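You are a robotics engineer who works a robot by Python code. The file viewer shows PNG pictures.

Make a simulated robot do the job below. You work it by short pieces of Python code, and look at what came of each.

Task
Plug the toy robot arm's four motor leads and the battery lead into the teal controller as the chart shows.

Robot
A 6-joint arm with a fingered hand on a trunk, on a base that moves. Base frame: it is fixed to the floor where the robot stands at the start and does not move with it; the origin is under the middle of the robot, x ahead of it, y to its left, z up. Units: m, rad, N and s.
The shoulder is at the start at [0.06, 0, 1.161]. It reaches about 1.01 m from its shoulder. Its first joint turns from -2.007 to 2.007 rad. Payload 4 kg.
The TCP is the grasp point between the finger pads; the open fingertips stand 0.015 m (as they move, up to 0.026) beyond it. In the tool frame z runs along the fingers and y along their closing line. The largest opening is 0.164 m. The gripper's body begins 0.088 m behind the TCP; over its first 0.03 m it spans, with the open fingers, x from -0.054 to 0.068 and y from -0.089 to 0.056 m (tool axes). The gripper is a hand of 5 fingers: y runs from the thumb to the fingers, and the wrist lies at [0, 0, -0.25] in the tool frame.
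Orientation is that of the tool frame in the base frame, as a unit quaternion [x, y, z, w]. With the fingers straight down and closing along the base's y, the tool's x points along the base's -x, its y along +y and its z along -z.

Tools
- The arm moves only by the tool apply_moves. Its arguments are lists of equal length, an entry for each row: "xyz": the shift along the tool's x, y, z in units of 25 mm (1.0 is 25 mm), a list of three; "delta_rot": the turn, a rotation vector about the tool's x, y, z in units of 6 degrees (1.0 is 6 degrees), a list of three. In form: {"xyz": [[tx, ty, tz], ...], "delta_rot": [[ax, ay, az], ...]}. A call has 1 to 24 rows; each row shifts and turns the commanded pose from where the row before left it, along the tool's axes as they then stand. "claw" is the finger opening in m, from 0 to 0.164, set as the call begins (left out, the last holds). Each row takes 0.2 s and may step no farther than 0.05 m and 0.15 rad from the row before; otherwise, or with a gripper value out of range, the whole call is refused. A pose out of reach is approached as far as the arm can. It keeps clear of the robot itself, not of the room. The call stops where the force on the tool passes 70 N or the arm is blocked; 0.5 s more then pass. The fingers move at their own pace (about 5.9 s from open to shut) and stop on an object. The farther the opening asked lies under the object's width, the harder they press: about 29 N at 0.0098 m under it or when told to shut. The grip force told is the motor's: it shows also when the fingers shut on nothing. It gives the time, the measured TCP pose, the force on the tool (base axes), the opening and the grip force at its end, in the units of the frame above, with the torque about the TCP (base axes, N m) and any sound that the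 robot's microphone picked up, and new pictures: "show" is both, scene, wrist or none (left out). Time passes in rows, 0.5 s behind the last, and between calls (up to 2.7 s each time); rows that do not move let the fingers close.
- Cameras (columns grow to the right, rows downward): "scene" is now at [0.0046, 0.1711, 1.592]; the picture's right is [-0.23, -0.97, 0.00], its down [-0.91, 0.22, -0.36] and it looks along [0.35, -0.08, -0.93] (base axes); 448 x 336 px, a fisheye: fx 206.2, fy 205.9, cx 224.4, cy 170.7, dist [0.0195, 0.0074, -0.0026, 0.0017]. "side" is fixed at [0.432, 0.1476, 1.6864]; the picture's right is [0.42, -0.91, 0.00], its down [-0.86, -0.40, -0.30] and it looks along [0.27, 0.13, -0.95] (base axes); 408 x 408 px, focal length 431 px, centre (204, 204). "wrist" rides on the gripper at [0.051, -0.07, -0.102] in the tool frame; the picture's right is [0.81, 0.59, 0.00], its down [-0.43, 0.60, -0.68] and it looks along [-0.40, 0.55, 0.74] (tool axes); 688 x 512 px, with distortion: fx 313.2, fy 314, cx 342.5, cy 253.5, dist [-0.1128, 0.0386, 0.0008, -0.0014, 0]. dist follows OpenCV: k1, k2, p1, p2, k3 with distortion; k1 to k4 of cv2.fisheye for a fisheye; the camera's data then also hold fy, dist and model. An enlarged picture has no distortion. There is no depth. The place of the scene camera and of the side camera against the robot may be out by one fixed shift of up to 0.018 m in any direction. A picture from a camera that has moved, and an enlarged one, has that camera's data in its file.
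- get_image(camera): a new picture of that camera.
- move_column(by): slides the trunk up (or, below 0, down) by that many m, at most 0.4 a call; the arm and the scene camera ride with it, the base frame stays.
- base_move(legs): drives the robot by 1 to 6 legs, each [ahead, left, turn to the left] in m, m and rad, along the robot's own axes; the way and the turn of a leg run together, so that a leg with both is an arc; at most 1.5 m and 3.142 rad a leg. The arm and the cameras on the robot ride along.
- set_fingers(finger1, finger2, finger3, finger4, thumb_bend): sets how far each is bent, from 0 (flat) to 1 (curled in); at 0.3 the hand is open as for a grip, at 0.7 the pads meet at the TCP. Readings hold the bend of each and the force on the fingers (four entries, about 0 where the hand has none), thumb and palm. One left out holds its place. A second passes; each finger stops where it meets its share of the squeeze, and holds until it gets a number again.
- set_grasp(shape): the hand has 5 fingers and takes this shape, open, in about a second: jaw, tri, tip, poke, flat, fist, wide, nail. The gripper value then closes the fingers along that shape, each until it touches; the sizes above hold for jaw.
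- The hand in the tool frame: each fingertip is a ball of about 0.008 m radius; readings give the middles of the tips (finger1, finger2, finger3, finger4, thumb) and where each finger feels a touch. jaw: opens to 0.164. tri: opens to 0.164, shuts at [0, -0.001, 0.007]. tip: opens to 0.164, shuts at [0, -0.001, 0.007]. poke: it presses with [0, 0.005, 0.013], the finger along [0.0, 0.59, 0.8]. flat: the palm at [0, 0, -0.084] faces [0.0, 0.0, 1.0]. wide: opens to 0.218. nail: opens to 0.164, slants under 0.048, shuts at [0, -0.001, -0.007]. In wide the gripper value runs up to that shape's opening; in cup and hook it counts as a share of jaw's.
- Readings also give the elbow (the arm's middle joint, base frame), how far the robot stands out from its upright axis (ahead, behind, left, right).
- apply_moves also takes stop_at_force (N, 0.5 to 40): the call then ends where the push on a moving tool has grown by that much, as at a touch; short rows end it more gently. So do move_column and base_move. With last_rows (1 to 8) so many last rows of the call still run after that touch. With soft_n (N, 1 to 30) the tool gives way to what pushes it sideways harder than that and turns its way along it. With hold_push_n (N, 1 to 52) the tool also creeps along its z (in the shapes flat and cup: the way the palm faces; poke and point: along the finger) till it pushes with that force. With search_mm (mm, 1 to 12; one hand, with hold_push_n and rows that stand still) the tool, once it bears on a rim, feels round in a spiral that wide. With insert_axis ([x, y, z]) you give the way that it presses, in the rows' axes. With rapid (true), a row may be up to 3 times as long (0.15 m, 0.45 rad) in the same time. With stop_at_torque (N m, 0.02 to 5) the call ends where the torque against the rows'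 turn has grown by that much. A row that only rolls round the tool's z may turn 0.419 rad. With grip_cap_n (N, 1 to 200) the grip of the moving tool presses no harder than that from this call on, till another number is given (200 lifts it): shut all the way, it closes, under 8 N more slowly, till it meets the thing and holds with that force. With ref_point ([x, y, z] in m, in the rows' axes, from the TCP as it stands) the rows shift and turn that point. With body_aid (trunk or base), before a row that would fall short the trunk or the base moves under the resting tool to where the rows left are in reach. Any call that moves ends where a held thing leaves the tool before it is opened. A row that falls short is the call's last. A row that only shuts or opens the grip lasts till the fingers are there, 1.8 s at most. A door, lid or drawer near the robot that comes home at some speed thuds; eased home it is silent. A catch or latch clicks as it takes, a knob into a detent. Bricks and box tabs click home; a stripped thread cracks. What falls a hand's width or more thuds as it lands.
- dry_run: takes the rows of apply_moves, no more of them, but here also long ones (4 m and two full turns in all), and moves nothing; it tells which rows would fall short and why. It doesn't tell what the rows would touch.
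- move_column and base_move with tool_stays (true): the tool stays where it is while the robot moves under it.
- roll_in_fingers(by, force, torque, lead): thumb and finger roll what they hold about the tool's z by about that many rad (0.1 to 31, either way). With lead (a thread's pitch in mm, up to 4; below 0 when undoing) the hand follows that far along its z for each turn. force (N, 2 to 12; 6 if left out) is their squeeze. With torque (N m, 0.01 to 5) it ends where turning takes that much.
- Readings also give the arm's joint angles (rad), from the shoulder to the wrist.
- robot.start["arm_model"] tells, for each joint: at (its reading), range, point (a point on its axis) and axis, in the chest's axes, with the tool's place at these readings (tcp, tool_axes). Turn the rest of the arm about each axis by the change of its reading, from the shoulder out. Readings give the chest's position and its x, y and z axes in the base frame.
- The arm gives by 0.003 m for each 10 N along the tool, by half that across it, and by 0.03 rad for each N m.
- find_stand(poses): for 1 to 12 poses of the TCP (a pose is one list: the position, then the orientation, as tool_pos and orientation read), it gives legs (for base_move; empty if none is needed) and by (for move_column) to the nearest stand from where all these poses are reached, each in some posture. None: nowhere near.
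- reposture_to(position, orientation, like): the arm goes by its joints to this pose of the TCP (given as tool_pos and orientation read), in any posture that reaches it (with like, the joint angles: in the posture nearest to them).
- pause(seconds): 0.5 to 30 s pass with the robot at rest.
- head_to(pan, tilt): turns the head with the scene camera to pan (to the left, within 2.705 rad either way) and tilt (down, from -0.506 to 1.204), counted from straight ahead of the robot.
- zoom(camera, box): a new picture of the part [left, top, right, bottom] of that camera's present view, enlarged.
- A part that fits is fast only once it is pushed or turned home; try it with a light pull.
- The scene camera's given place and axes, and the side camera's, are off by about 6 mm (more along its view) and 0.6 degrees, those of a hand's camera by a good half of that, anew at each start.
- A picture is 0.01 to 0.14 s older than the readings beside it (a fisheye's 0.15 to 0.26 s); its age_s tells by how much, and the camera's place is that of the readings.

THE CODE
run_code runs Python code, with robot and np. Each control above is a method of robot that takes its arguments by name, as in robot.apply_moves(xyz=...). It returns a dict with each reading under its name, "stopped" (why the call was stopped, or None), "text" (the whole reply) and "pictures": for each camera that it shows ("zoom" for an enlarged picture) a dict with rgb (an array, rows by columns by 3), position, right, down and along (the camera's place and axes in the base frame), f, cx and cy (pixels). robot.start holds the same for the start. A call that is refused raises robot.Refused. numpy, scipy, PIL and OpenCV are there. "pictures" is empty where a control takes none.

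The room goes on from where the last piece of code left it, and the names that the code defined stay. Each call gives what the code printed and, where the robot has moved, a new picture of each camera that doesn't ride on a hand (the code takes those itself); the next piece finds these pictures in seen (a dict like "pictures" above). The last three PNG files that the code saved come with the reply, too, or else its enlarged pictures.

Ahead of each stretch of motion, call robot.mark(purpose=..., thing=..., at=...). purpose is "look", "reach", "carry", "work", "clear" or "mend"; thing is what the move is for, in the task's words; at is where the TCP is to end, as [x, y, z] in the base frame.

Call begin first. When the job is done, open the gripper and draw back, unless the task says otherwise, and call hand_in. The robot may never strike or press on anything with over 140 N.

Request:
begin()

```text
The code runs in /workdir/runs/start0.
clock: 0.0
tool_pos: [0.5074, -0.1107, 1.0104]
orientation: [0.0, 1.0, 0.0, -0.001]
force: [0.0, 0.0, -0.3]
wrist_torque: [-0.02, -0.04, -0.01]
gripper_width: 0.1639
gripper_force: 0.0
shape: jaw
bend: [0.3, 0.3, 0.3, 0.3, 0.3]
finger forces: [0.0, 0.0, 0.1, 0.0, 0.0, 0.0]
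fingertips: [[0.085, -0.0281, 0.0073], [0.0532, 0.073, 0.0063], [-0.0525, 0.0726, 0.007], [-0.0853, -0.0285, 0.0071], [-0.0008, -0.0902, 0.0071]]
joint angles: [0.241, 0.251, 0.0, 2.019, 0.0, 0.871, -1.812]
elbow: [0.1817, -0.0338, 1.4933]
trunk travel left (down, up): [-0.689, 0.301]
robot x, y, heading: [-0.0044, -0.0037, -0.001]
stands out: [0.604, 0.308, 0.308, 0.308]
chest position: [0.0006, 0.0004, 1.1608]
chest axes: [[1.0, 0.0, -0.0011], [0.0, 1.0, -0.0005], [0.0011, 0.0005, 1.0]]
head pan, tilt: [-0.236, 1.201]
at 0 s; pictures: scene, side
```

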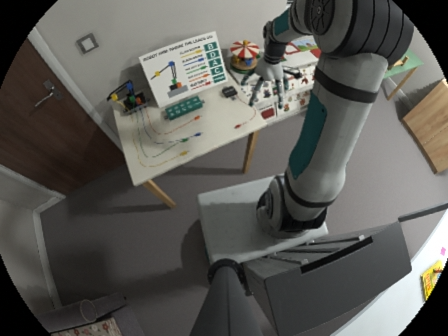

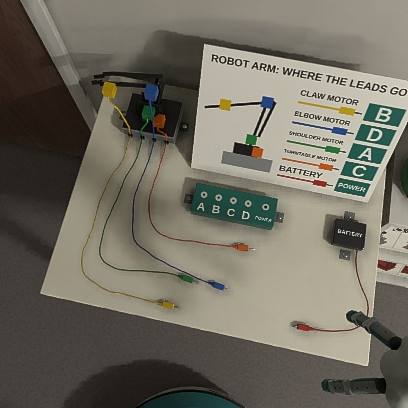

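```python
import json
s=robot.start
print(s.keys())
print(s['arm_model'])
for k,v in s['pictures'].items():
    print(k,{a:b for a,b in v.items() if a!='rgb'})
from PIL import Image
def save(p,name):
    Image.fromarray(p['rgb']).save(name)
z1=robot.zoom(camera='side',box=[180,30,408,258])
z2=robot.zoom(camera='side',box=[60,50,220,210])
z3=robot.zoom(camera='side',box=[140,200,280,340])
for z in (z1,z2,z3):
    print({a:(b if a!='rgb' else b.shape) for a,b in z['pictures']['zoom'].items()})
```

```text
dict_keys(['stopped', 'text', 'clock', 'tool_pos', 'orientation', 'force', 'wrist_torque', 'gripper_width', 'gripper_force', 'shape', 'bend', 'finger forces', 'fingertips', 'joint angles', 'elbow', 'trunk travel left (down, up)', 'robot x, y, heading', 'stands out', 'chest position', 'chest axes', 'head pan, tilt', 'pictures', 'arm_model'])
{'at': [0.24051, 0.25133, 0.0, 2.0197, 0.0, 0.87057, -1.8113], 'range': [[-1.95477, 1.95477], [-0.31416, 2.70526], [0.0, 0.0], [0.03491, 2.56563], [-2.86234, 2.86234], [-1.41372, 1.41372], [-3.00197, 3.00197]], 'point': [[0.0588, -0.0005, -0.0996], [0.0587, -0.0006, 0.0004], [0.0841, -0.0069, 0.1029], [0.1802, -0.0306, 0.3325], [0.3007, -0.0601, 0.2791], [0.505, -0.1101, 0.1021], [0.5051, -0.1101, 0.0321]], 'axis': [[0.0011, 0.0005, -1.0], [0.2382, 0.9712, 0.0007], [0.0, 0.0, 0.0], [0.2382, 0.9712, 0.0007], [0.7434, -0.1818, -0.6436], [0.2381, 0.9712, 0.0007], [0.0011, 0.0004, -1.0]], 'slides': [False, False, False, False, False, False, False], 'tcp': [0.5053, -0.11, -0.1479], 'tool_axes': [[-1.0, -0.0001, -0.0011], [-0.0001, 1.0, 0.0004], [0.0011, 0.0004, -1.0]]}
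scene {'position': array([0.0046, 0.1711, 1.592 ]), 'right': array([-2.329e-01, -9.725e-01,  7.000e-04]), 'down': array([-0.9068,  0.2169, -0.3614]), 'along': array([ 0.3513, -0.0848, -0.9324]), 'f': 206.2, 'cx': 224.4, 'cy': 170.7, 'fy': 205.9, 'dist': array([ 0.0195,  0.0074, -0.0026,  0.0017]), 'model': 'fisheye', 'age_s': 0.219}
wrist {'position': array([ 0.4583, -0.1776,  1.1131]), 'right': array([-0.8091,  0.5878, -0.0013]), 'down': array([0.4323, 0.5965, 0.6763]), 'along': array([ 0.3983,  0.5466, -0.7367]), 'f': 313.2, 'cx': 342.5, 'cy': 253.5, 'fy': 314.0, 'dist': array([-0.1128,  0.0386,  0.0008, -0.0014,  0.    ]), 'model': 'radial', 'age_s': 0.113}
side {'position': array([0.432 , 0.1476, 1.6864]), 'right': array([ 0.4219, -0.9066,  0.    ]), 'down': array([-0.8647, -0.4024, -0.3006]), 'along': array([ 0.2725,  0.1268, -0.9538]), 'f': 431.4, 'cx': 204.0, 'cy': 204.0, 'age_s': 0.097}
{'position': array([0.432 , 0.1476, 1.6864]), 'right': array([ 0.4219, -0.9066,  0.    ]), 'down': array([-0.8647, -0.4024, -0.3006]), 'along': array([ 0.2725,  0.1268, -0.9538]), 'f': 771.9, 'cx': 42.9, 'cy': 311.4, 'age_s': 0.097, 'rgb': (408, 408, 3)}
{'position': array([0.432 , 0.1476, 1.6864]), 'right': array([ 0.4219, -0.9066,  0.    ]), 'down': array([-0.8647, -0.4024, -0.3006]), 'along': array([ 0.2725,  0.1268, -0.9538]), 'f': 1100.0, 'cx': 367.2, 'cy': 392.7, 'age_s': 0.097, 'rgb': (408, 408, 3)}
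{'position': array([0.432 , 0.1476, 1.6864]), 'right': array([ 0.4219, -0.9066,  0.    ]), 'down': array([-0.8647, -0.4024, -0.3006]), 'along': array([ 0.2725,  0.1268, -0.9538]), 'f': 1257.1, 'cx': 186.5, 'cy': 11.7, 'age_s': 0.097, 'rgb': (408, 408, 3)}
at 0 s; pictures: 002_zoom.png, 003_zoom.png, 004_zoom.png
```

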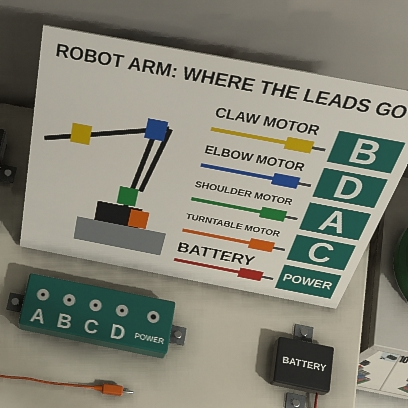

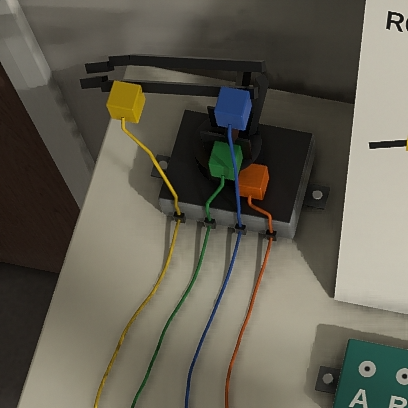

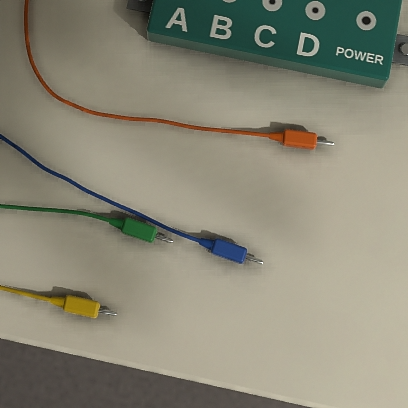

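```python
Z={}
def zm(cam,box,name=None):
    z=robot.zoom(camera=cam,box=box)['pictures']['zoom']
    if name: Z[name]=z
    return z
def big(p,name,s=2):
    im=Image.fromarray(p['rgb']); im=im.resize((im.width*s,im.height*s),Image.LANCZOS); im.save(name)
big(zm('side',[182,150,288,256],'ctl'),'a.png')
big(zm('side',[165,250,233,318],'gb'),'b.png')
big(zm('scene',[100,20,280,190],'sc'),'c.png')
print(Z['sc']['rgb'].shape)
```

```text
(448, 448, 3)
at 0 s; pictures: a.png, b.png, c.png
```

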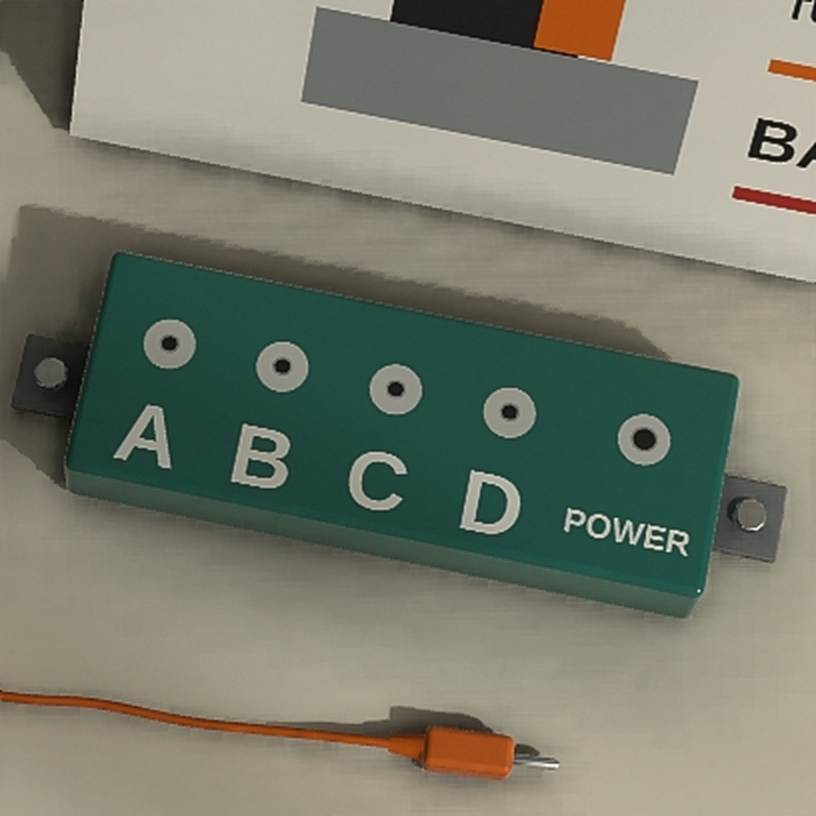

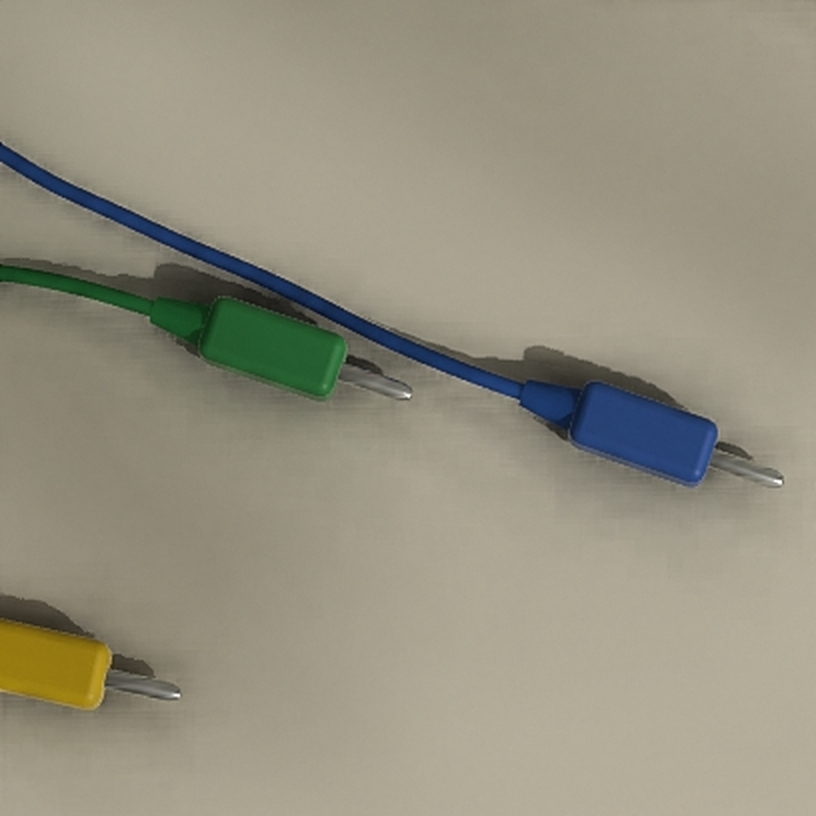

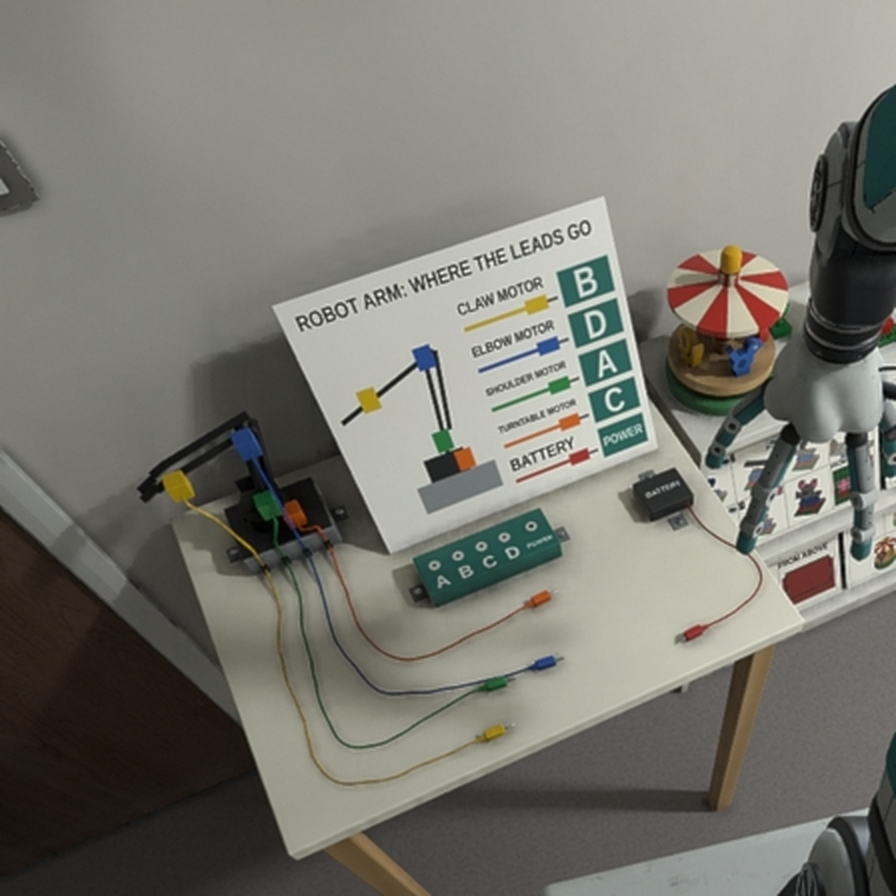

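```python
w=robot.get_image(camera='wrist')['pictures']['wrist']; Z['w0']=w
big(w,'a.png',2)
big(zm('side',[275,200,408,370],'bat'),'b.png')
big(zm('side',[270,295,338,363],'red'),'c.png')
```

```text
at 0 s; pictures: a.png, b.png, c.png
```

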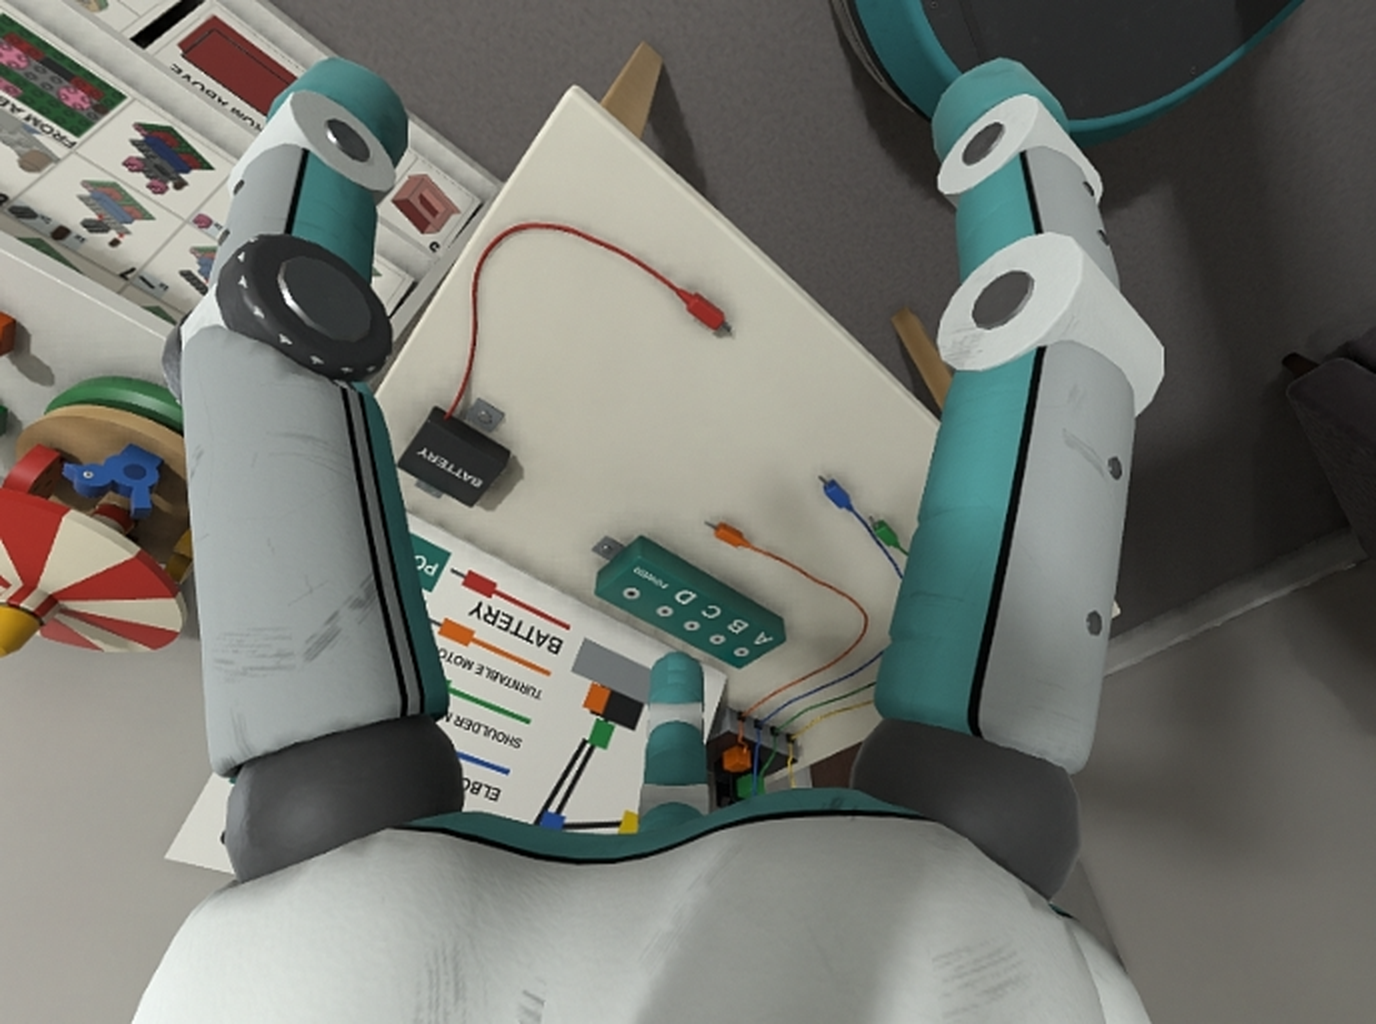

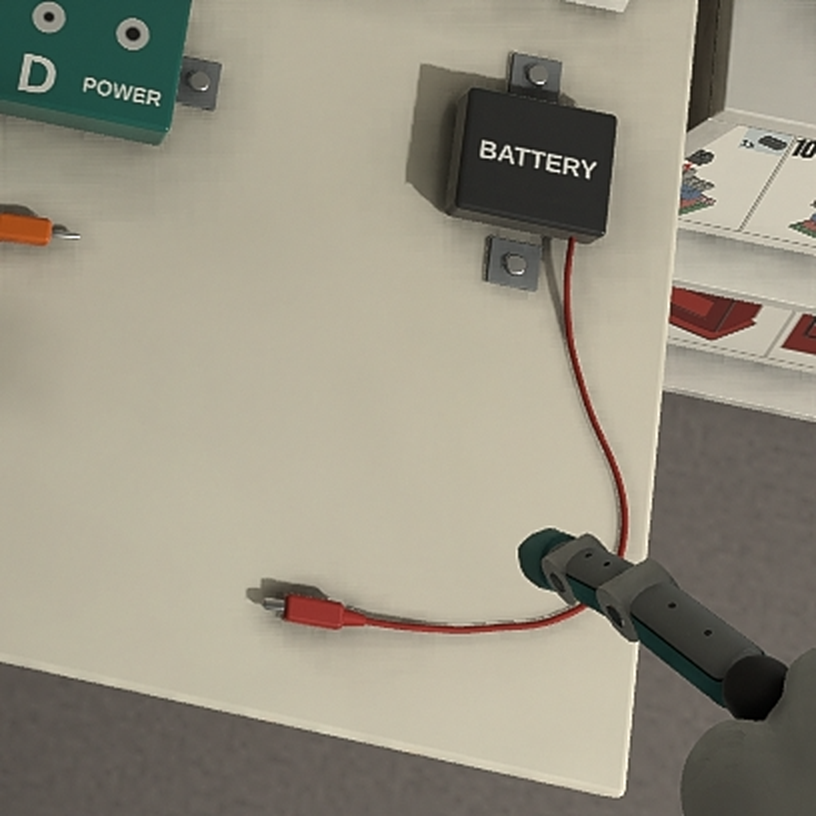

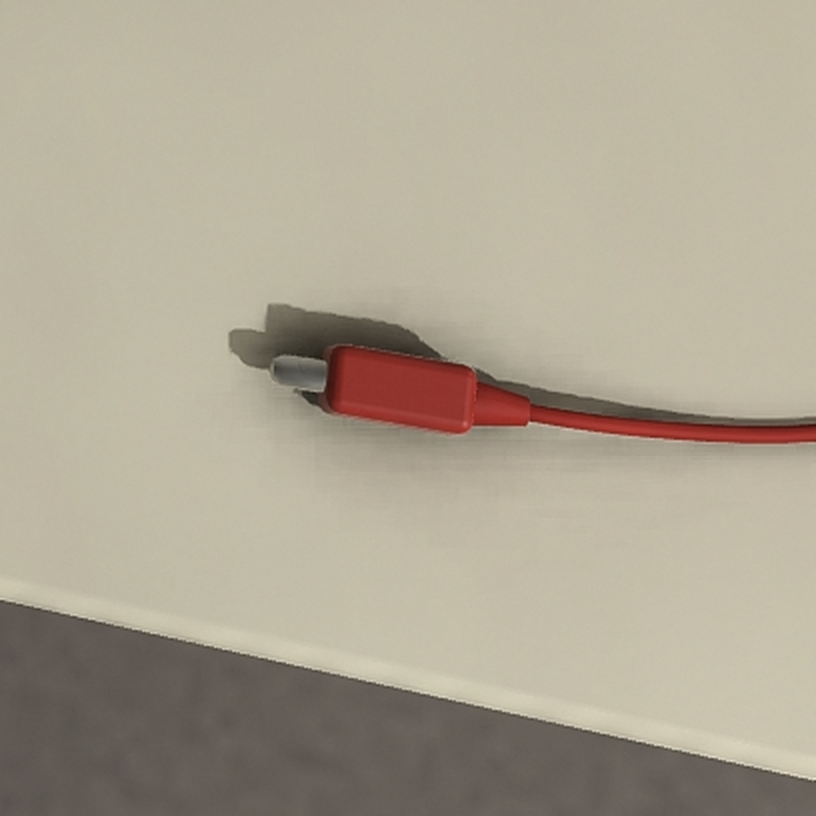

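```python
big(zm('wrist',[290,230,410,350],'w_ctl'),'a.png',2)
print(Z['w_ctl']['rgb'].shape,{a:b for a,b in Z['w_ctl'].items() if a!='rgb'})
big(zm('scene',[150,85,225,160],'s_ctl'),'b.png',2)
print({a:b for a,b in Z['s_ctl'].items() if a!='rgb'})
big(zm('wrist',[320,130,470,280],'w_pl'),'c.png',2)
```

```text
(510, 688, 3) {'position': array([ 0.4583, -0.1776,  1.1131]), 'right': array([-0.8091,  0.5878, -0.0013]), 'down': array([0.4323, 0.5965, 0.6763]), 'along': array([ 0.3983,  0.5466, -0.7367]), 'f': 1314.7, 'cx': 311.3, 'cy': 99.0, 'age_s': 0.113}
{'position': array([0.0046, 0.1711, 1.592 ]), 'right': array([-2.329e-01, -9.725e-01,  7.000e-04]), 'down': array([-0.9068,  0.2169, -0.3614]), 'along': array([ 0.3513, -0.0848, -0.9324]), 'f': 1095.9, 'cx': 440.8, 'cy': 504.6, 'age_s': 0.219}
at 0 s; pictures: a.png, b.png, c.png
```

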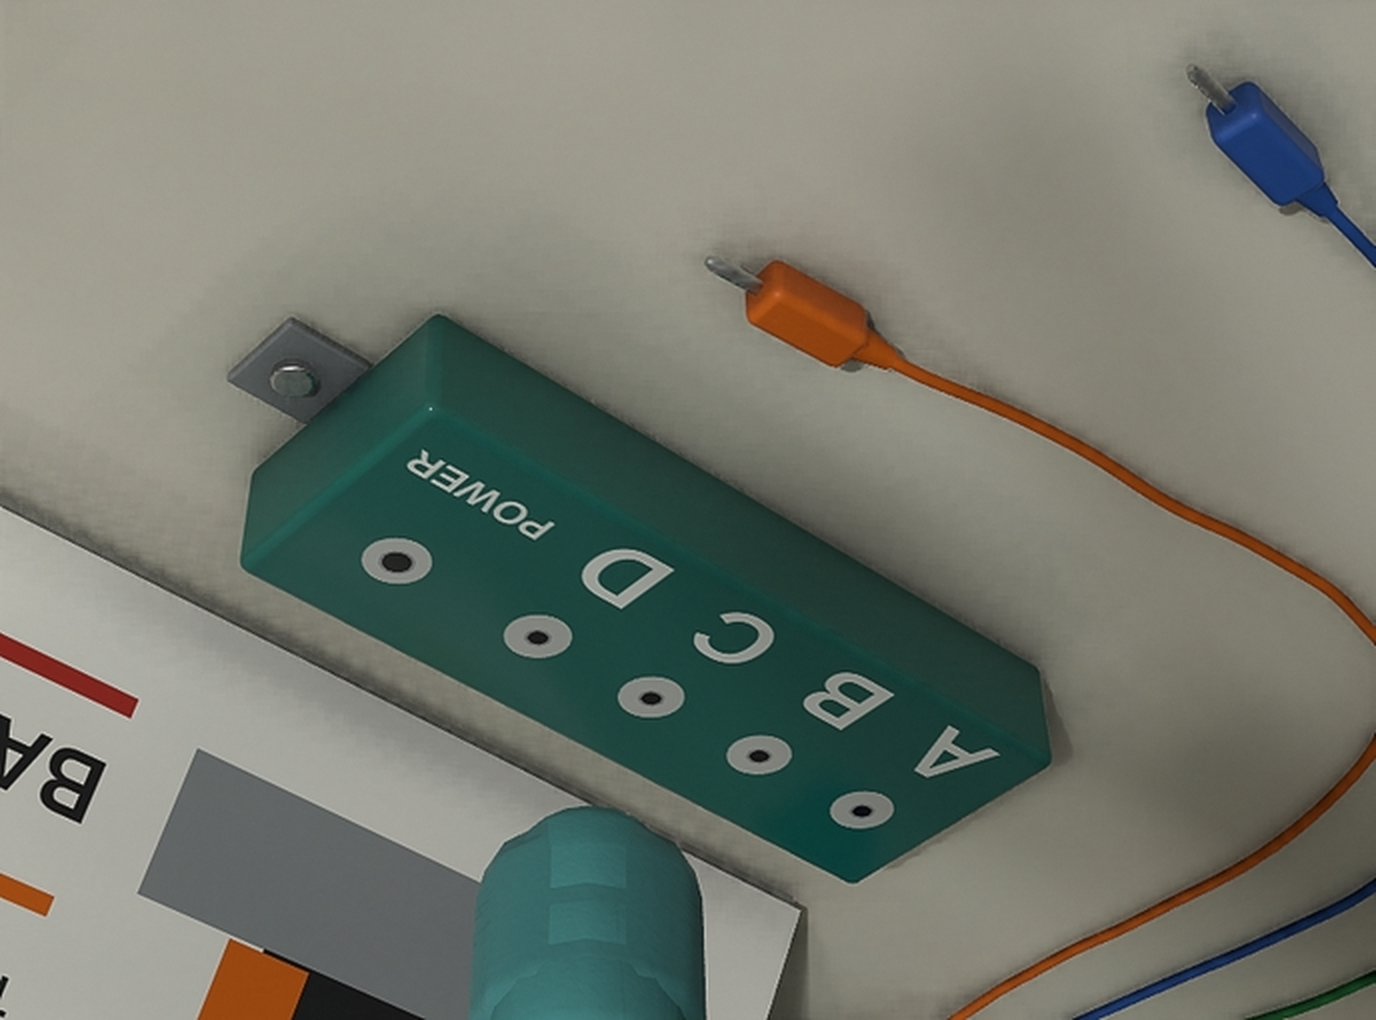

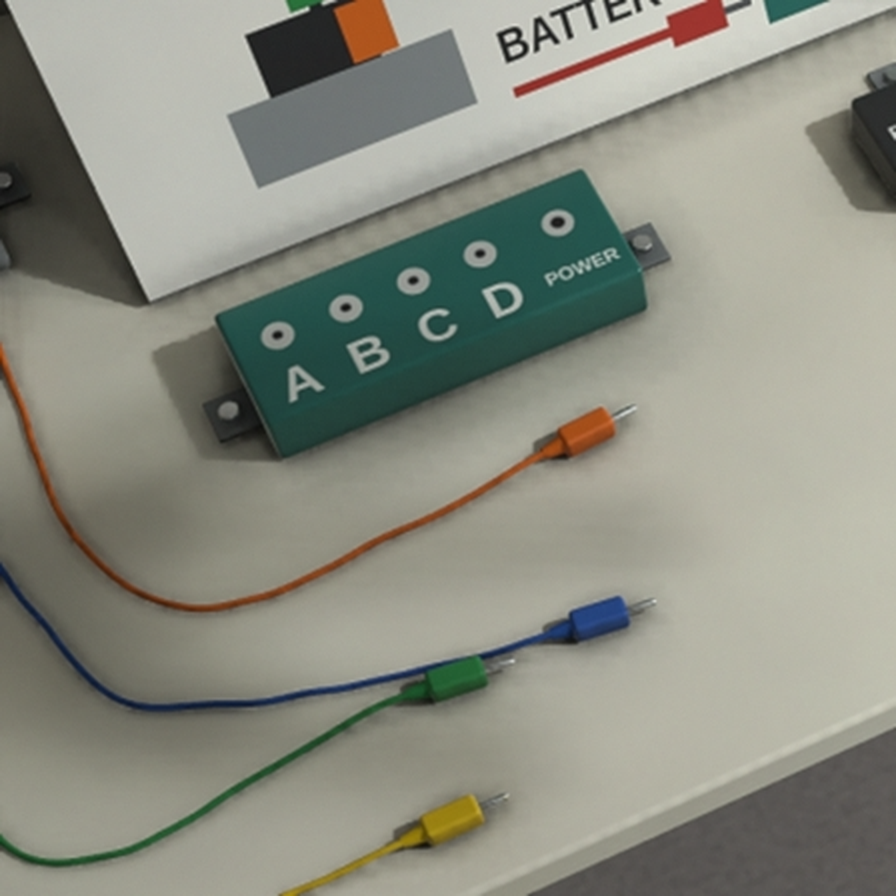

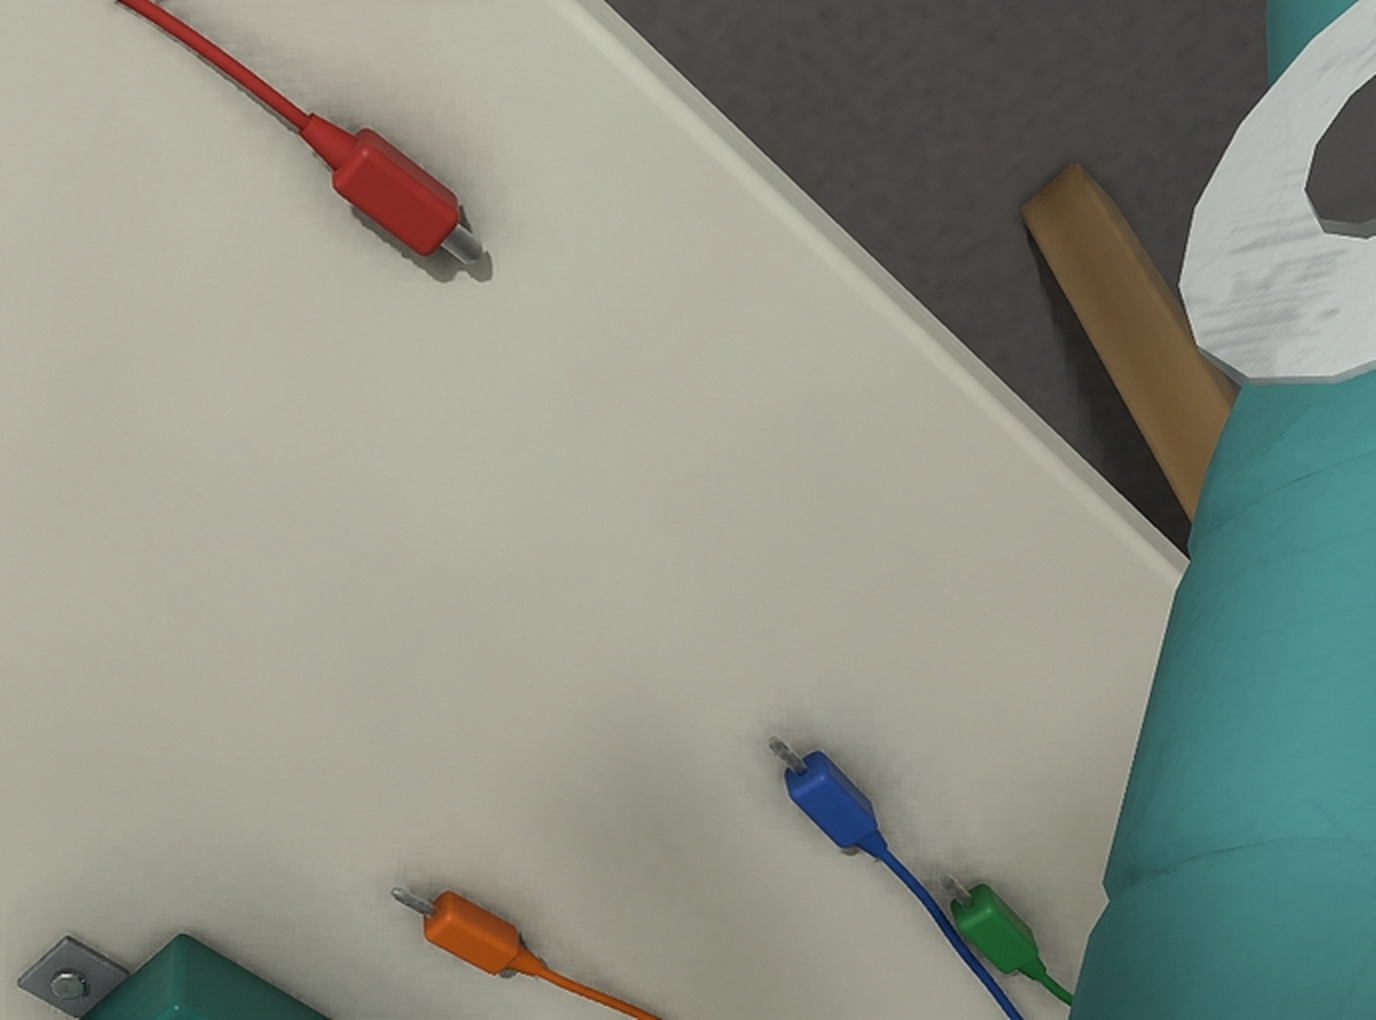

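```python
import cv2
from scipy.spatial.transform import Rotation as Rot
np.set_printoptions(precision=4,suppress=True,linewidth=150)
def ray(p,u,v,s=2):
    # u,v in s-times enlarged picture
    u=(u+0.5)/s-0.5; v=(v+0.5)/s-0.5
    if 'dist' in p:
        K=np.array([[p['f'],0,p['cx']],[0,p['fy'],p['cy']],[0,0,1]])
        pt=np.array([[[u,v]]],float)
        if p['model']=='fisheye': x,y=cv2.fisheye.undistortPoints(pt,K,np.array(p['dist']))[0,0]
        else: x,y=cv2.undistortPoints(pt,K,np.array(p['dist']))[0,0]
    else:
        x=(u+0.5-p['cx'])/p['f']; y=(v+0.5-p['cy'])/p['f']
    d=p['along']+x*p['right']+y*p['down']
    return np.array(p['position']),d/np.linalg.norm(d)
def tri(rs):
    A=np.zeros((3,3));b=np.zeros(3)
    for o,d in rs:
        M=np.eye(3)-np.outer(d,d);A+=M;b+=M@o
    X=np.linalg.solve(A,b)
    return X,np.array([np.linalg.norm(np.cross(X-o,d)) for o,d in rs])
def onz(r,z):
    o,d=r; return o+d*(z-o[2])/d[2]
obs={'A':[('ctl',169,343),('w_ctl',862,811),('s_ctl',277,335)],
'B':[('ctl',282,366),('w_ctl',759,756),('s_ctl',345,307)],
'C':[('ctl',396,389),('w_ctl',651,698),('s_ctl',413,280)],
'D':[('ctl',510,412),('w_ctl',538,637),('s_ctl',479,253)],
'P':[('ctl',644,439),('w_ctl',396,562),('s_ctl',557,222)],
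'otip':[('ctl',558,764),('w_ctl',707,261),('s_ctl',636,407)],
'btip':[('gb',783,482),('w_ctl',1190,68),('s_ctl',656,602)],
'gtip':[('gb',411,394),('w_pl',946,880),('s_ctl',515,661)],
'ytip':[('gb',180,693),('s_ctl',509,796)],
'rtip':[('red',272,370),('w_pl',479,257),('sc',676,641)],
'screwR':[('ctl',750,515),('w_ctl',293,382),('s_ctl',643,241)],
'ctlFRtop':[('ctl',699,591),('w_ctl',430,408),('s_ctl',641,268)],
'tblFR':[('bat',624,795),('w0',574,87),('sc',803,623)],
'chartBL':[('ctl',70,134),('w_ctl',801,909),('s_ctl',150,301)],
}
for k,v in obs.items():
    rs=[ray(Z[n],u,w_) for n,u,w_ in v]
    X,e=tri(rs); 
    print(k,X,e*1000, tri(rs[:2])[0], tri(rs[1:])[0] if len(rs)>2 else '')
```

```text
A [0.7219 0.2866 0.7474] [4.6743 4.0451 5.3731] [0.7201 0.2804 0.7545] [0.7262 0.2921 0.743 ]
B [0.7292 0.2529 0.7484] [4.7054 3.6319 5.3066] [0.7271 0.2471 0.7553] [0.7337 0.2583 0.7438]
C [0.7364 0.2192 0.7494] [4.6786 3.2585 5.2551] [0.7341 0.2137 0.7563] [0.7409 0.2243 0.7446]
D [0.7436 0.1859 0.7503] [4.8566 2.7671 5.3166] [0.7411 0.1806 0.7572] [0.7483 0.191  0.7452]
P [0.752  0.1466 0.7515] [4.7021 2.4968 5.1558] [0.7493 0.1419 0.7583] [0.7568 0.1513 0.7462]
otip [0.658  0.1304 0.7279] [4.153  4.2994 4.8422] [0.6566 0.1261 0.7362] [0.6621 0.1346 0.7226]
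btip [0.5534 0.1431 0.7258] [4.653  6.5533 4.9229] [0.5536 0.1386 0.7352] [0.5571 0.1473 0.7205]
gtip [0.5389 0.2116 0.7252] [4.4582 6.9616 5.1993] [0.5397 0.2067 0.7342] [0.542  0.2159 0.7207]
ytip [0.4708 0.2261 0.7179] [2.6895 2.6895] [0.4708 0.2261 0.7179] 
rtip [ 0.5406 -0.0068  0.7299] [5.8723 7.0192 5.6599] [ 0.54   -0.0103  0.7452] [ 0.5454 -0.0029  0.7212]
screwR [0.7507 0.108  0.7292] [4.1134 2.2708 4.5035] [0.7482 0.1042 0.736 ] [0.7548 0.1118 0.7242]
ctlFRtop [0.7162 0.1136 0.7512] [3.9247 2.4746 4.3544] [0.7141 0.1098 0.7575] [0.7202 0.1174 0.7464]
tblFR [ 0.5301 -0.1776  0.7287] [5.7958 7.5608 5.6377] [ 0.5276 -0.1725  0.7624] [ 0.5333 -0.1761  0.72  ]
chartBL [0.7786 0.3477 0.7217] [4.7616 3.8249 5.5861] [0.7764 0.341  0.7292] [0.7826 0.3534 0.7177]
at 0 s; pictures: none, as the robot has not moved
```

```python
def pose(r): return np.array(r['tool_pos']),Rot.from_quat(r['orientation']).as_matrix()
p0,R0=pose(robot.start)
def totool(r,p,R): return R.T@(r[0]-p),R.T@r[1]
w=Z['w0']
print('cam in tool',R0.T@(w['position']-p0),R0.T@w['right'],R0.T@w['down'],R0.T@w['along'])
def onfinger(px,az,off):
    o,d=totool(ray(w,*px),p0,R0)
    a=np.radians(az); er=np.array([np.cos(a),np.sin(a),0]); et=np.array([-np.sin(a),np.cos(a),0])
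    t=(off-o@et)/(d@et); X=o+t*d
    return np.array([X@er,X[2]])
for off in (0.009,0.011):
    print(off,'f1',onfinger((1003,298),-18,-off),onfinger((983,143),-18,-off),'T',onfinger((318,290),-90,off+0.003),onfinger((345,141),-90,off))
print('tips',onfinger((997,122),-18,0),onfinger((343,122),-90,0),'base',onfinger((965,810),-18,0),onfinger((345,820),-90,0))
big(zm('scene',[230,30,320,120]),'a.png',2)
big(zm('side',[300,300,408,408]),'b.png',2)
big(zm('scene',[230,0,420,190]),'c.png',2)
r=robot.get_image(camera='wrist'); print(r.keys()); print(r['text'])
```

```text
cam in tool [ 0.0493 -0.0669 -0.1026] [0.8091 0.5878 0.0029] [-0.4309  0.5965 -0.6772] [-0.3998  0.5466  0.7359]
0.009 f1 [ 0.0657 -0.0457] [ 0.076  -0.0179] T [ 0.0685 -0.0532] [ 0.0779 -0.0249]
0.011 f1 [ 0.0658 -0.0486] [ 0.0755 -0.0222] T [ 0.0684 -0.0558] [ 0.0774 -0.0287]
tips [0.0813 0.0029] [ 0.0826 -0.0039] base [ 0.0396 -0.0833] [ 0.0432 -0.0854]
dict_keys(['stopped', 'text', 'taken', 'pictures'])
taken
at 0 s; pictures: a.png, b.png, c.png
```

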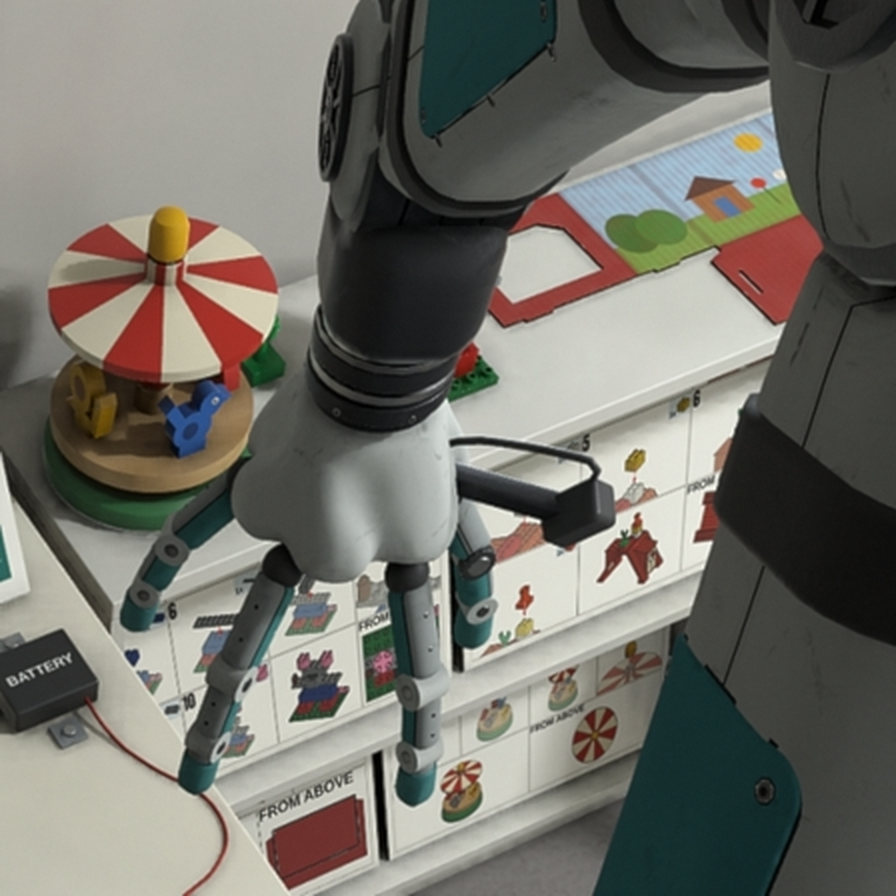

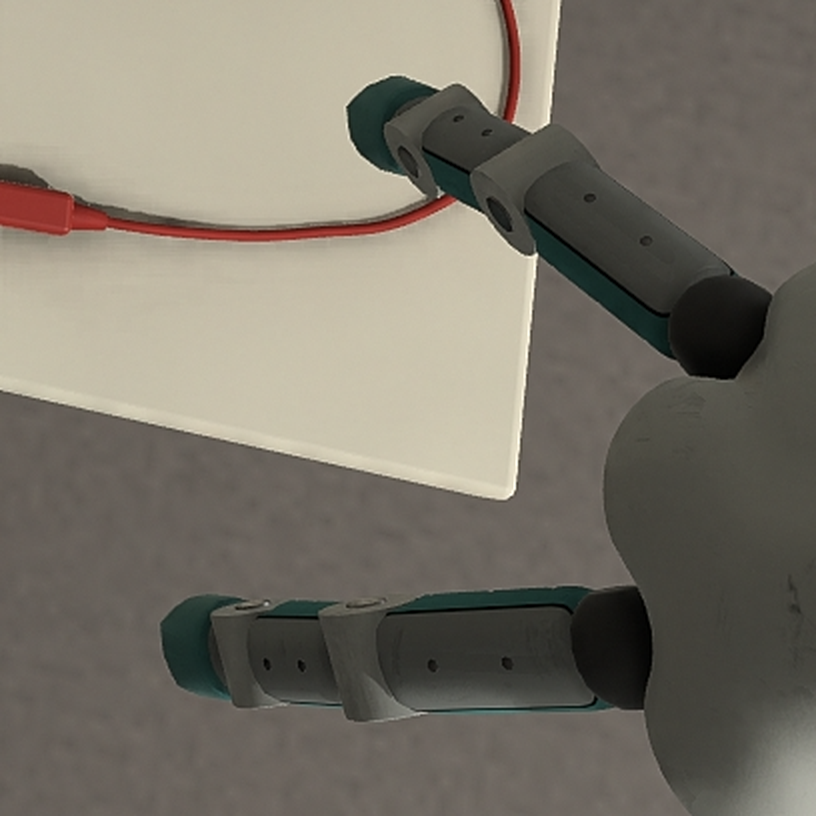

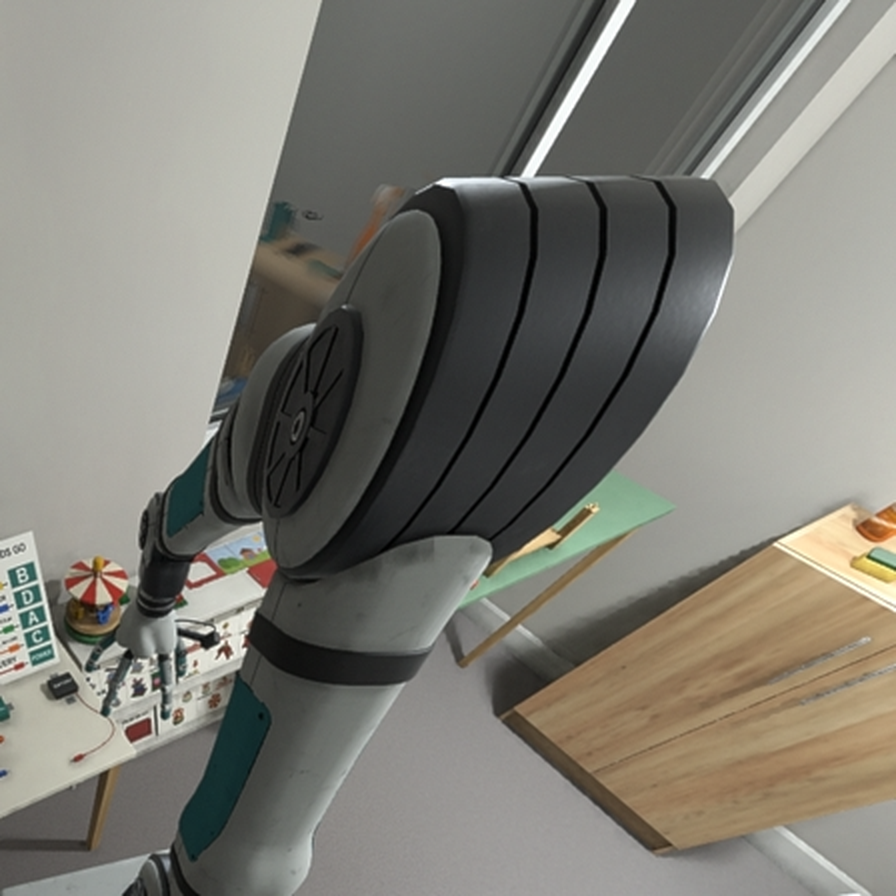

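```python
from scipy.optimize import least_squares
AM=robot.start['arm_model']
q0=np.array(AM['at']); rng=np.array(AM['range'])
JP=np.array(AM['point']); JA=np.array(AM['axis'])
act=[0,1,3,4,5,6]
def fk(q,chest=np.array(robot.start['chest position']),CA=np.array(robot.start['chest axes']).T,pts=False):
    R=np.eye(3);t=np.zeros(3);out=[]
    for i in act:
        out.append(chest+CA@(R@JP[i]+t))
        Ri=Rot.from_rotvec(JA[i]/np.linalg.norm(JA[i])*(q[i]-q0[i])).as_matrix()
        ti=JP[i]-Ri@JP[i]
        t=R@ti+t;R=R@Ri
    p=chest+CA@(R@np.array(AM['tcp'])+t); Rt=CA@R@np.array(AM['tool_axes']).T
    return (p,Rt,out) if pts else (p,Rt)
def ik(p,R,qi=None,chest=np.array(robot.start['chest position'])):
    qi=q0.copy() if qi is None else np.array(qi,float)
    def f(x):
        q=qi.copy();q[act]=x;pp,RR=fk(q,chest)
        return np.r_[(pp-p)*5,Rot.from_matrix(RR@R.T).as_rotvec()]
    s=least_squares(f,qi[act]);q=qi.copy();q[act]=s.x
    return q,np.linalg.norm(s.fun)
print(fk(np.array(robot.start['joint angles'])))
UP=np.array([0,0,1.])
def unit(v): v=np.array(v,float);return v/np.linalg.norm(v)
def er(az): a=np.radians(az);return np.array([np.cos(a),np.sin(a),0])
def plugframe_tool(az_top,th):
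    # columns: pin axis, side, top, in tool axes
    t=np.radians(th); e=er(az_top); z=np.array([0,0,1.])
    a=np.cos(t)*e+np.sin(t)*z; top=np.sin(t)*e-np.cos(t)*z
    return np.c_[a,np.cross(top,a),top]
def frame(a,top): a=unit(a);top=unit(top-a*(a@top));return np.c_[a,np.cross(top,a),top]
u_row=unit([0.215,-0.977,0]); v_fr=np.array([u_row[1],-u_row[0],0]);print(v_fr)
picks={'g':([0.535,0.243,0.728],[0.12,-0.99,0]),'y':([0.463,0.257,0.728],[0.24,-0.97,0]),'o':([0.648,0.16,0.728],[0.3,-0.95,0]),'b':([0.55,0.175,0.728],[0.1,-0.99,0]),'r':([0.548,-0.035,0.728],[-0.27,0.96,0])}
socks={'g':[0.722,0.287,0.765],'y':[0.729,0.253,0.765],'o':[0.736,0.219,0.765],'b':[0.744,0.186,0.765],'r':[0.752,0.147,0.765]}
for az in (-18,-90):
  for dz in (0,-0.06):
    print('az',az,'dz',dz)
    G=plugframe_tool(az,40); ch=np.array(robot.start['chest position'])+[0,0,dz]
    for k in picks:
        Rp=frame(picks[k][1],UP)@G.T
        q,e=ik(np.array(picks[k][0]),Rp,chest=ch)
        l=np.sin(np.radians(70))*u_row+np.cos(np.radians(70))*v_fr
        q2,e2=ik(np.array(socks[k]),frame(-UP,l)@G.T,chest=ch)
        print(k,q[act].round(2),round(e,3),q2[act].round(2),round(e2,3))
```

```text
(array([ 0.506 , -0.11  ,  1.0128]), array([[-1.    , -0.0003,  0.0006],
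       [-0.0003,  1.    , -0.0002],
       [-0.0006, -0.0002, -1.    ]]))
[-0.9766 -0.2149  0.    ]
az -18 dz 0
g [-0.72  1.26  1.28 -0.63  1.13 -1.8 ] 0.0 [-0.15  1.33  1.1   1.24  0.89 -3.47] 0.0
y [-0.85  1.16  1.53 -0.67  1.01 -1.7 ] 0.0 [-0.1   1.34  1.09  1.2   0.93 -3.47] 0.0
o [-0.53  1.3   1.2  -0.83  1.02 -2.02] 0.0 [-0.04  1.35  1.06  1.16  0.97 -3.47] 0.0
b [-0.61  1.21  1.4  -0.7   1.04 -1.79] 0.0 [ 0.01  1.37  1.01  1.12  1.01 -3.46] 0.0
r [ 0.34  1.18  1.47  0.65  1.04 -0.8 ] 0.0 [ 0.06  1.4   0.95  1.07  1.06 -3.45] 0.0
az -18 dz -0.06
g [-0.72  1.12  1.38 -0.61  1.17 -1.83] 0.0 [-0.15  1.19  1.21  1.21  0.9  -3.42] 0.0
y [-0.85  1.02  1.62 -0.65  1.06 -1.73] 0.0 [-0.1   1.2   1.19  1.17  0.94 -3.43] 0.0
o [-0.53  1.16  1.3  -0.81  1.04 -2.05] 0.0 [-0.04  1.21  1.17  1.14  0.98 -3.43] 0.0
b [-0.61  1.07  1.5  -0.69  1.08 -1.82] 0.0 [ 0.01  1.23  1.13  1.1   1.02 -3.43] 0.0
r [ 0.34  1.04  1.56  0.63  1.09 -0.76] 0.0 [ 0.06  1.25  1.07  1.06  1.07 -3.42] 0.0
az -90 dz 0
g [-0.72  1.26  1.28 -0.63  1.13 -0.54] 0.0 [-0.15  1.33  1.1   1.24  0.89 -2.21] 0.0
y [-0.85  1.16  1.53 -0.67  1.01 -0.44] 0.0 [-0.1   1.34  1.09  1.2   0.93 -2.21] 0.0
o [-0.53  1.3   1.2  -0.83  1.02 -0.76] 0.0 [-0.04  1.35  1.06  1.16  0.97 -2.21] 0.0
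b [-0.61  1.21  1.4  -0.7   1.04 -0.53] 0.0 [ 0.01  1.37  1.01  1.12  1.01 -2.2 ] 0.0
r [0.34 1.18 1.47 0.65 1.04 0.46] 0.0 [ 0.06  1.4   0.95  1.07  1.06 -2.19] 0.0
az -90 dz -0.06
g [-0.72  1.12  1.38 -0.61  1.17 -0.57] 0.0 [-0.15  1.19  1.21  1.21  0.9  -2.17] 0.0
y [-0.85  1.02  1.62 -0.65  1.06 -0.48] 0.0 [-0.1   1.2   1.19  1.17  0.94 -2.17] 0.0
o [-0.53  1.16  1.3  -0.81  1.04 -0.8 ] 0.0 [-0.04  1.21  1.17  1.14  0.98 -2.18] 0.0
b [-0.61  1.07  1.5  -0.69  1.08 -0.57] 0.0 [ 0.01  1.23  1.13  1.1   1.02 -2.17] 0.0
r [0.34 1.04 1.56 0.63 1.09 0.49] 0.0 [ 0.06  1.25  1.07  1.06  1.07 -2.17] 0.0
at 0 s; pictures: none, as the robot has not moved
```

```python
zm('side',[136,270,204,338],'y');zm('side',[208,213,276,281],'o')
HUE={'g':(55,80),'b':(100,120),'y':(20,30),'o':(6,16),'r':(-5,5)}
def cmask(rgb,k,smin=110):
    h=cv2.cvtColor(rgb,cv2.COLOR_RGB2HSV).astype(int);H=h[...,0].copy()
    if k=='r': H[H>90]-=180
    return ((H>=HUE[k][0])&(H<=HUE[k][1])&(h[...,1]>smin)&(h[...,2]>25)).astype(np.uint8)
PL0={}
for k,n in dict(g='gb',b='gb',y='y',o='o',r='red').items():
    m=cmask(Z[n]['rgb'],k); m=cv2.morphologyEx(m,cv2.MORPH_OPEN,cv2.getStructuringElement(cv2.MORPH_ELLIPSE,(27,27)))
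    c=max(cv2.findContours(m,cv2.RETR_EXTERNAL,cv2.CHAIN_APPROX_NONE)[0],key=cv2.contourArea)[:,0]
    P=np.array([onz(ray(Z[n],x,y,1),0.728) for x,y in c])
    (cx,cy),(a,b),ang=cv2.minAreaRect((P[:,:2]*1000).astype(np.float32))
    if a<b: a,b,ang=b,a,ang-90
    ang=(ang%180)-(0 if k=='r' else 180)
    PL0[k]=(np.array([cx/1000,cy/1000,0.728]),ang);print(k,PL0[k],a,b)
from scipy.interpolate import CubicSpline,PchipInterpolator
last=robot.start
cmd=[p0.copy(),R0.copy()]
LOG=[]
def rows_from(poses,p,R):
    xyz=[];rot=[]
    for pp,RR in poses:
        xyz.append((R.T@(pp-p)/0.025).tolist()); rot.append((np.degrees(Rot.from_matrix(R.T@RR).as_rotvec())/6).tolist()); p,R=pp,RR
    return xyz,rot
def ease(s): return 0.5*s+0.5*(3*s*s-2*s**3) 
def bez(P,s):
    P=[np.array(x,float) for x in P]
    while len(P)>1: P=[a+(b-a)*s for a,b in zip(P[:-1],P[1:])]
    return P[0]
def slerp(Ra,Rb,s): return Ra@Rot.from_rotvec(Rot.from_matrix(Ra.T@Rb).as_rotvec()*s).as_matrix()
def path(ctrl,Rb,n,r0=0,r1=1,Rf=None):
    out=[]
    for i in range(1,n+1):
        t=i/n; s=3*t*t-2*t**3
        sr=np.clip((s-r0)/(r1-r0),0,1)
        out.append((bez([cmd[0]]+list(ctrl),s),Rf(sr) if Rf else slerp(cmd[1],Rb,sr)))
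    return out
def brief(r):
    print('t',r['clock'],'stop',r['stopped'],'p',r['tool_pos'],'F',r['force'],'T',r['wrist_torque'],'ff',r['finger forces'],'bend',r['bend'])
    ex=[l for l in r['text'].split('\n') if l.split(':')[0] not in robot.start]
    if ex: print('  ',ex)
def go(poses,**kw):
    global last
    xyz,rot=rows_from(poses,*cmd)
    r=robot.apply_moves(xyz=xyz,delta_rot=rot,**kw); last=r; LOG.append(r)
    if r['stopped']: cmd[0],cmd[1]=pose(r)
    else: cmd[0],cmd[1]=poses[-1][0].copy(),poses[-1][1].copy()
    brief(r); p,R=pose(r)
    print('   err mm',(p-cmd[0])*1000,'deg',np.degrees(Rot.from_matrix(R@cmd[1].T).as_rotvec()))
    return r
def dry(poses):
    xyz,rot=rows_from(poses,*cmd)
    print('max step',max(np.linalg.norm(xyz,axis=1))*25,'mm',np.radians(max(np.linalg.norm(rot,axis=1))*6),'rad')
    print(robot.dry_run(xyz=xyz,delta_rot=rot)['text'])
TH=40
G=plugframe_tool(-90,TH)
PIN=np.array([0,-0.0049,0.009])
Rg=frame(er(PL0['g'][1]),UP)@G.T
tgt=PL0['g'][0]-0.005*er(PL0['g'][1])+[0,0,0.06]-Rg@PIN
P=path([tgt+[0,-0.05,0.12],tgt],Rg,16)
dry(P);print(tgt)
```

```text
g (array([0.5333, 0.2348, 0.728 ]), -83.34663677215576) 26.27519989013672 11.648584365844727
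b (array([0.548 , 0.1667, 0.728 ]), -84.12858009338379) 26.771556854248047 11.787395477294922
y (array([0.464 , 0.2508, 0.728 ]), -77.19722175598145) 30.562559127807617 12.84886360168457
o (array([0.6485, 0.153 , 0.728 ]), -72.5230941772461) 29.016223907470703 14.009443283081055
r (array([ 0.545 , -0.0357,  0.728 ]), 105.3322172164917) 28.588422775268555 12.020092964172363
max step 44.11639617632246 mm 0.06597804273271388 rad
every row is in reach
fingertips at the last pose, as now bent (base frame): [[0.45, 0.215, 0.806], [0.473, 0.295, 0.741], [0.578, 0.308, 0.742], [0.618, 0.234, 0.807], [0.539, 0.177, 0.846]]
[0.5316 0.2492 0.7917]
at 0 s; pictures: scene, side, 018_zoom.png, 019_zoom.png
```

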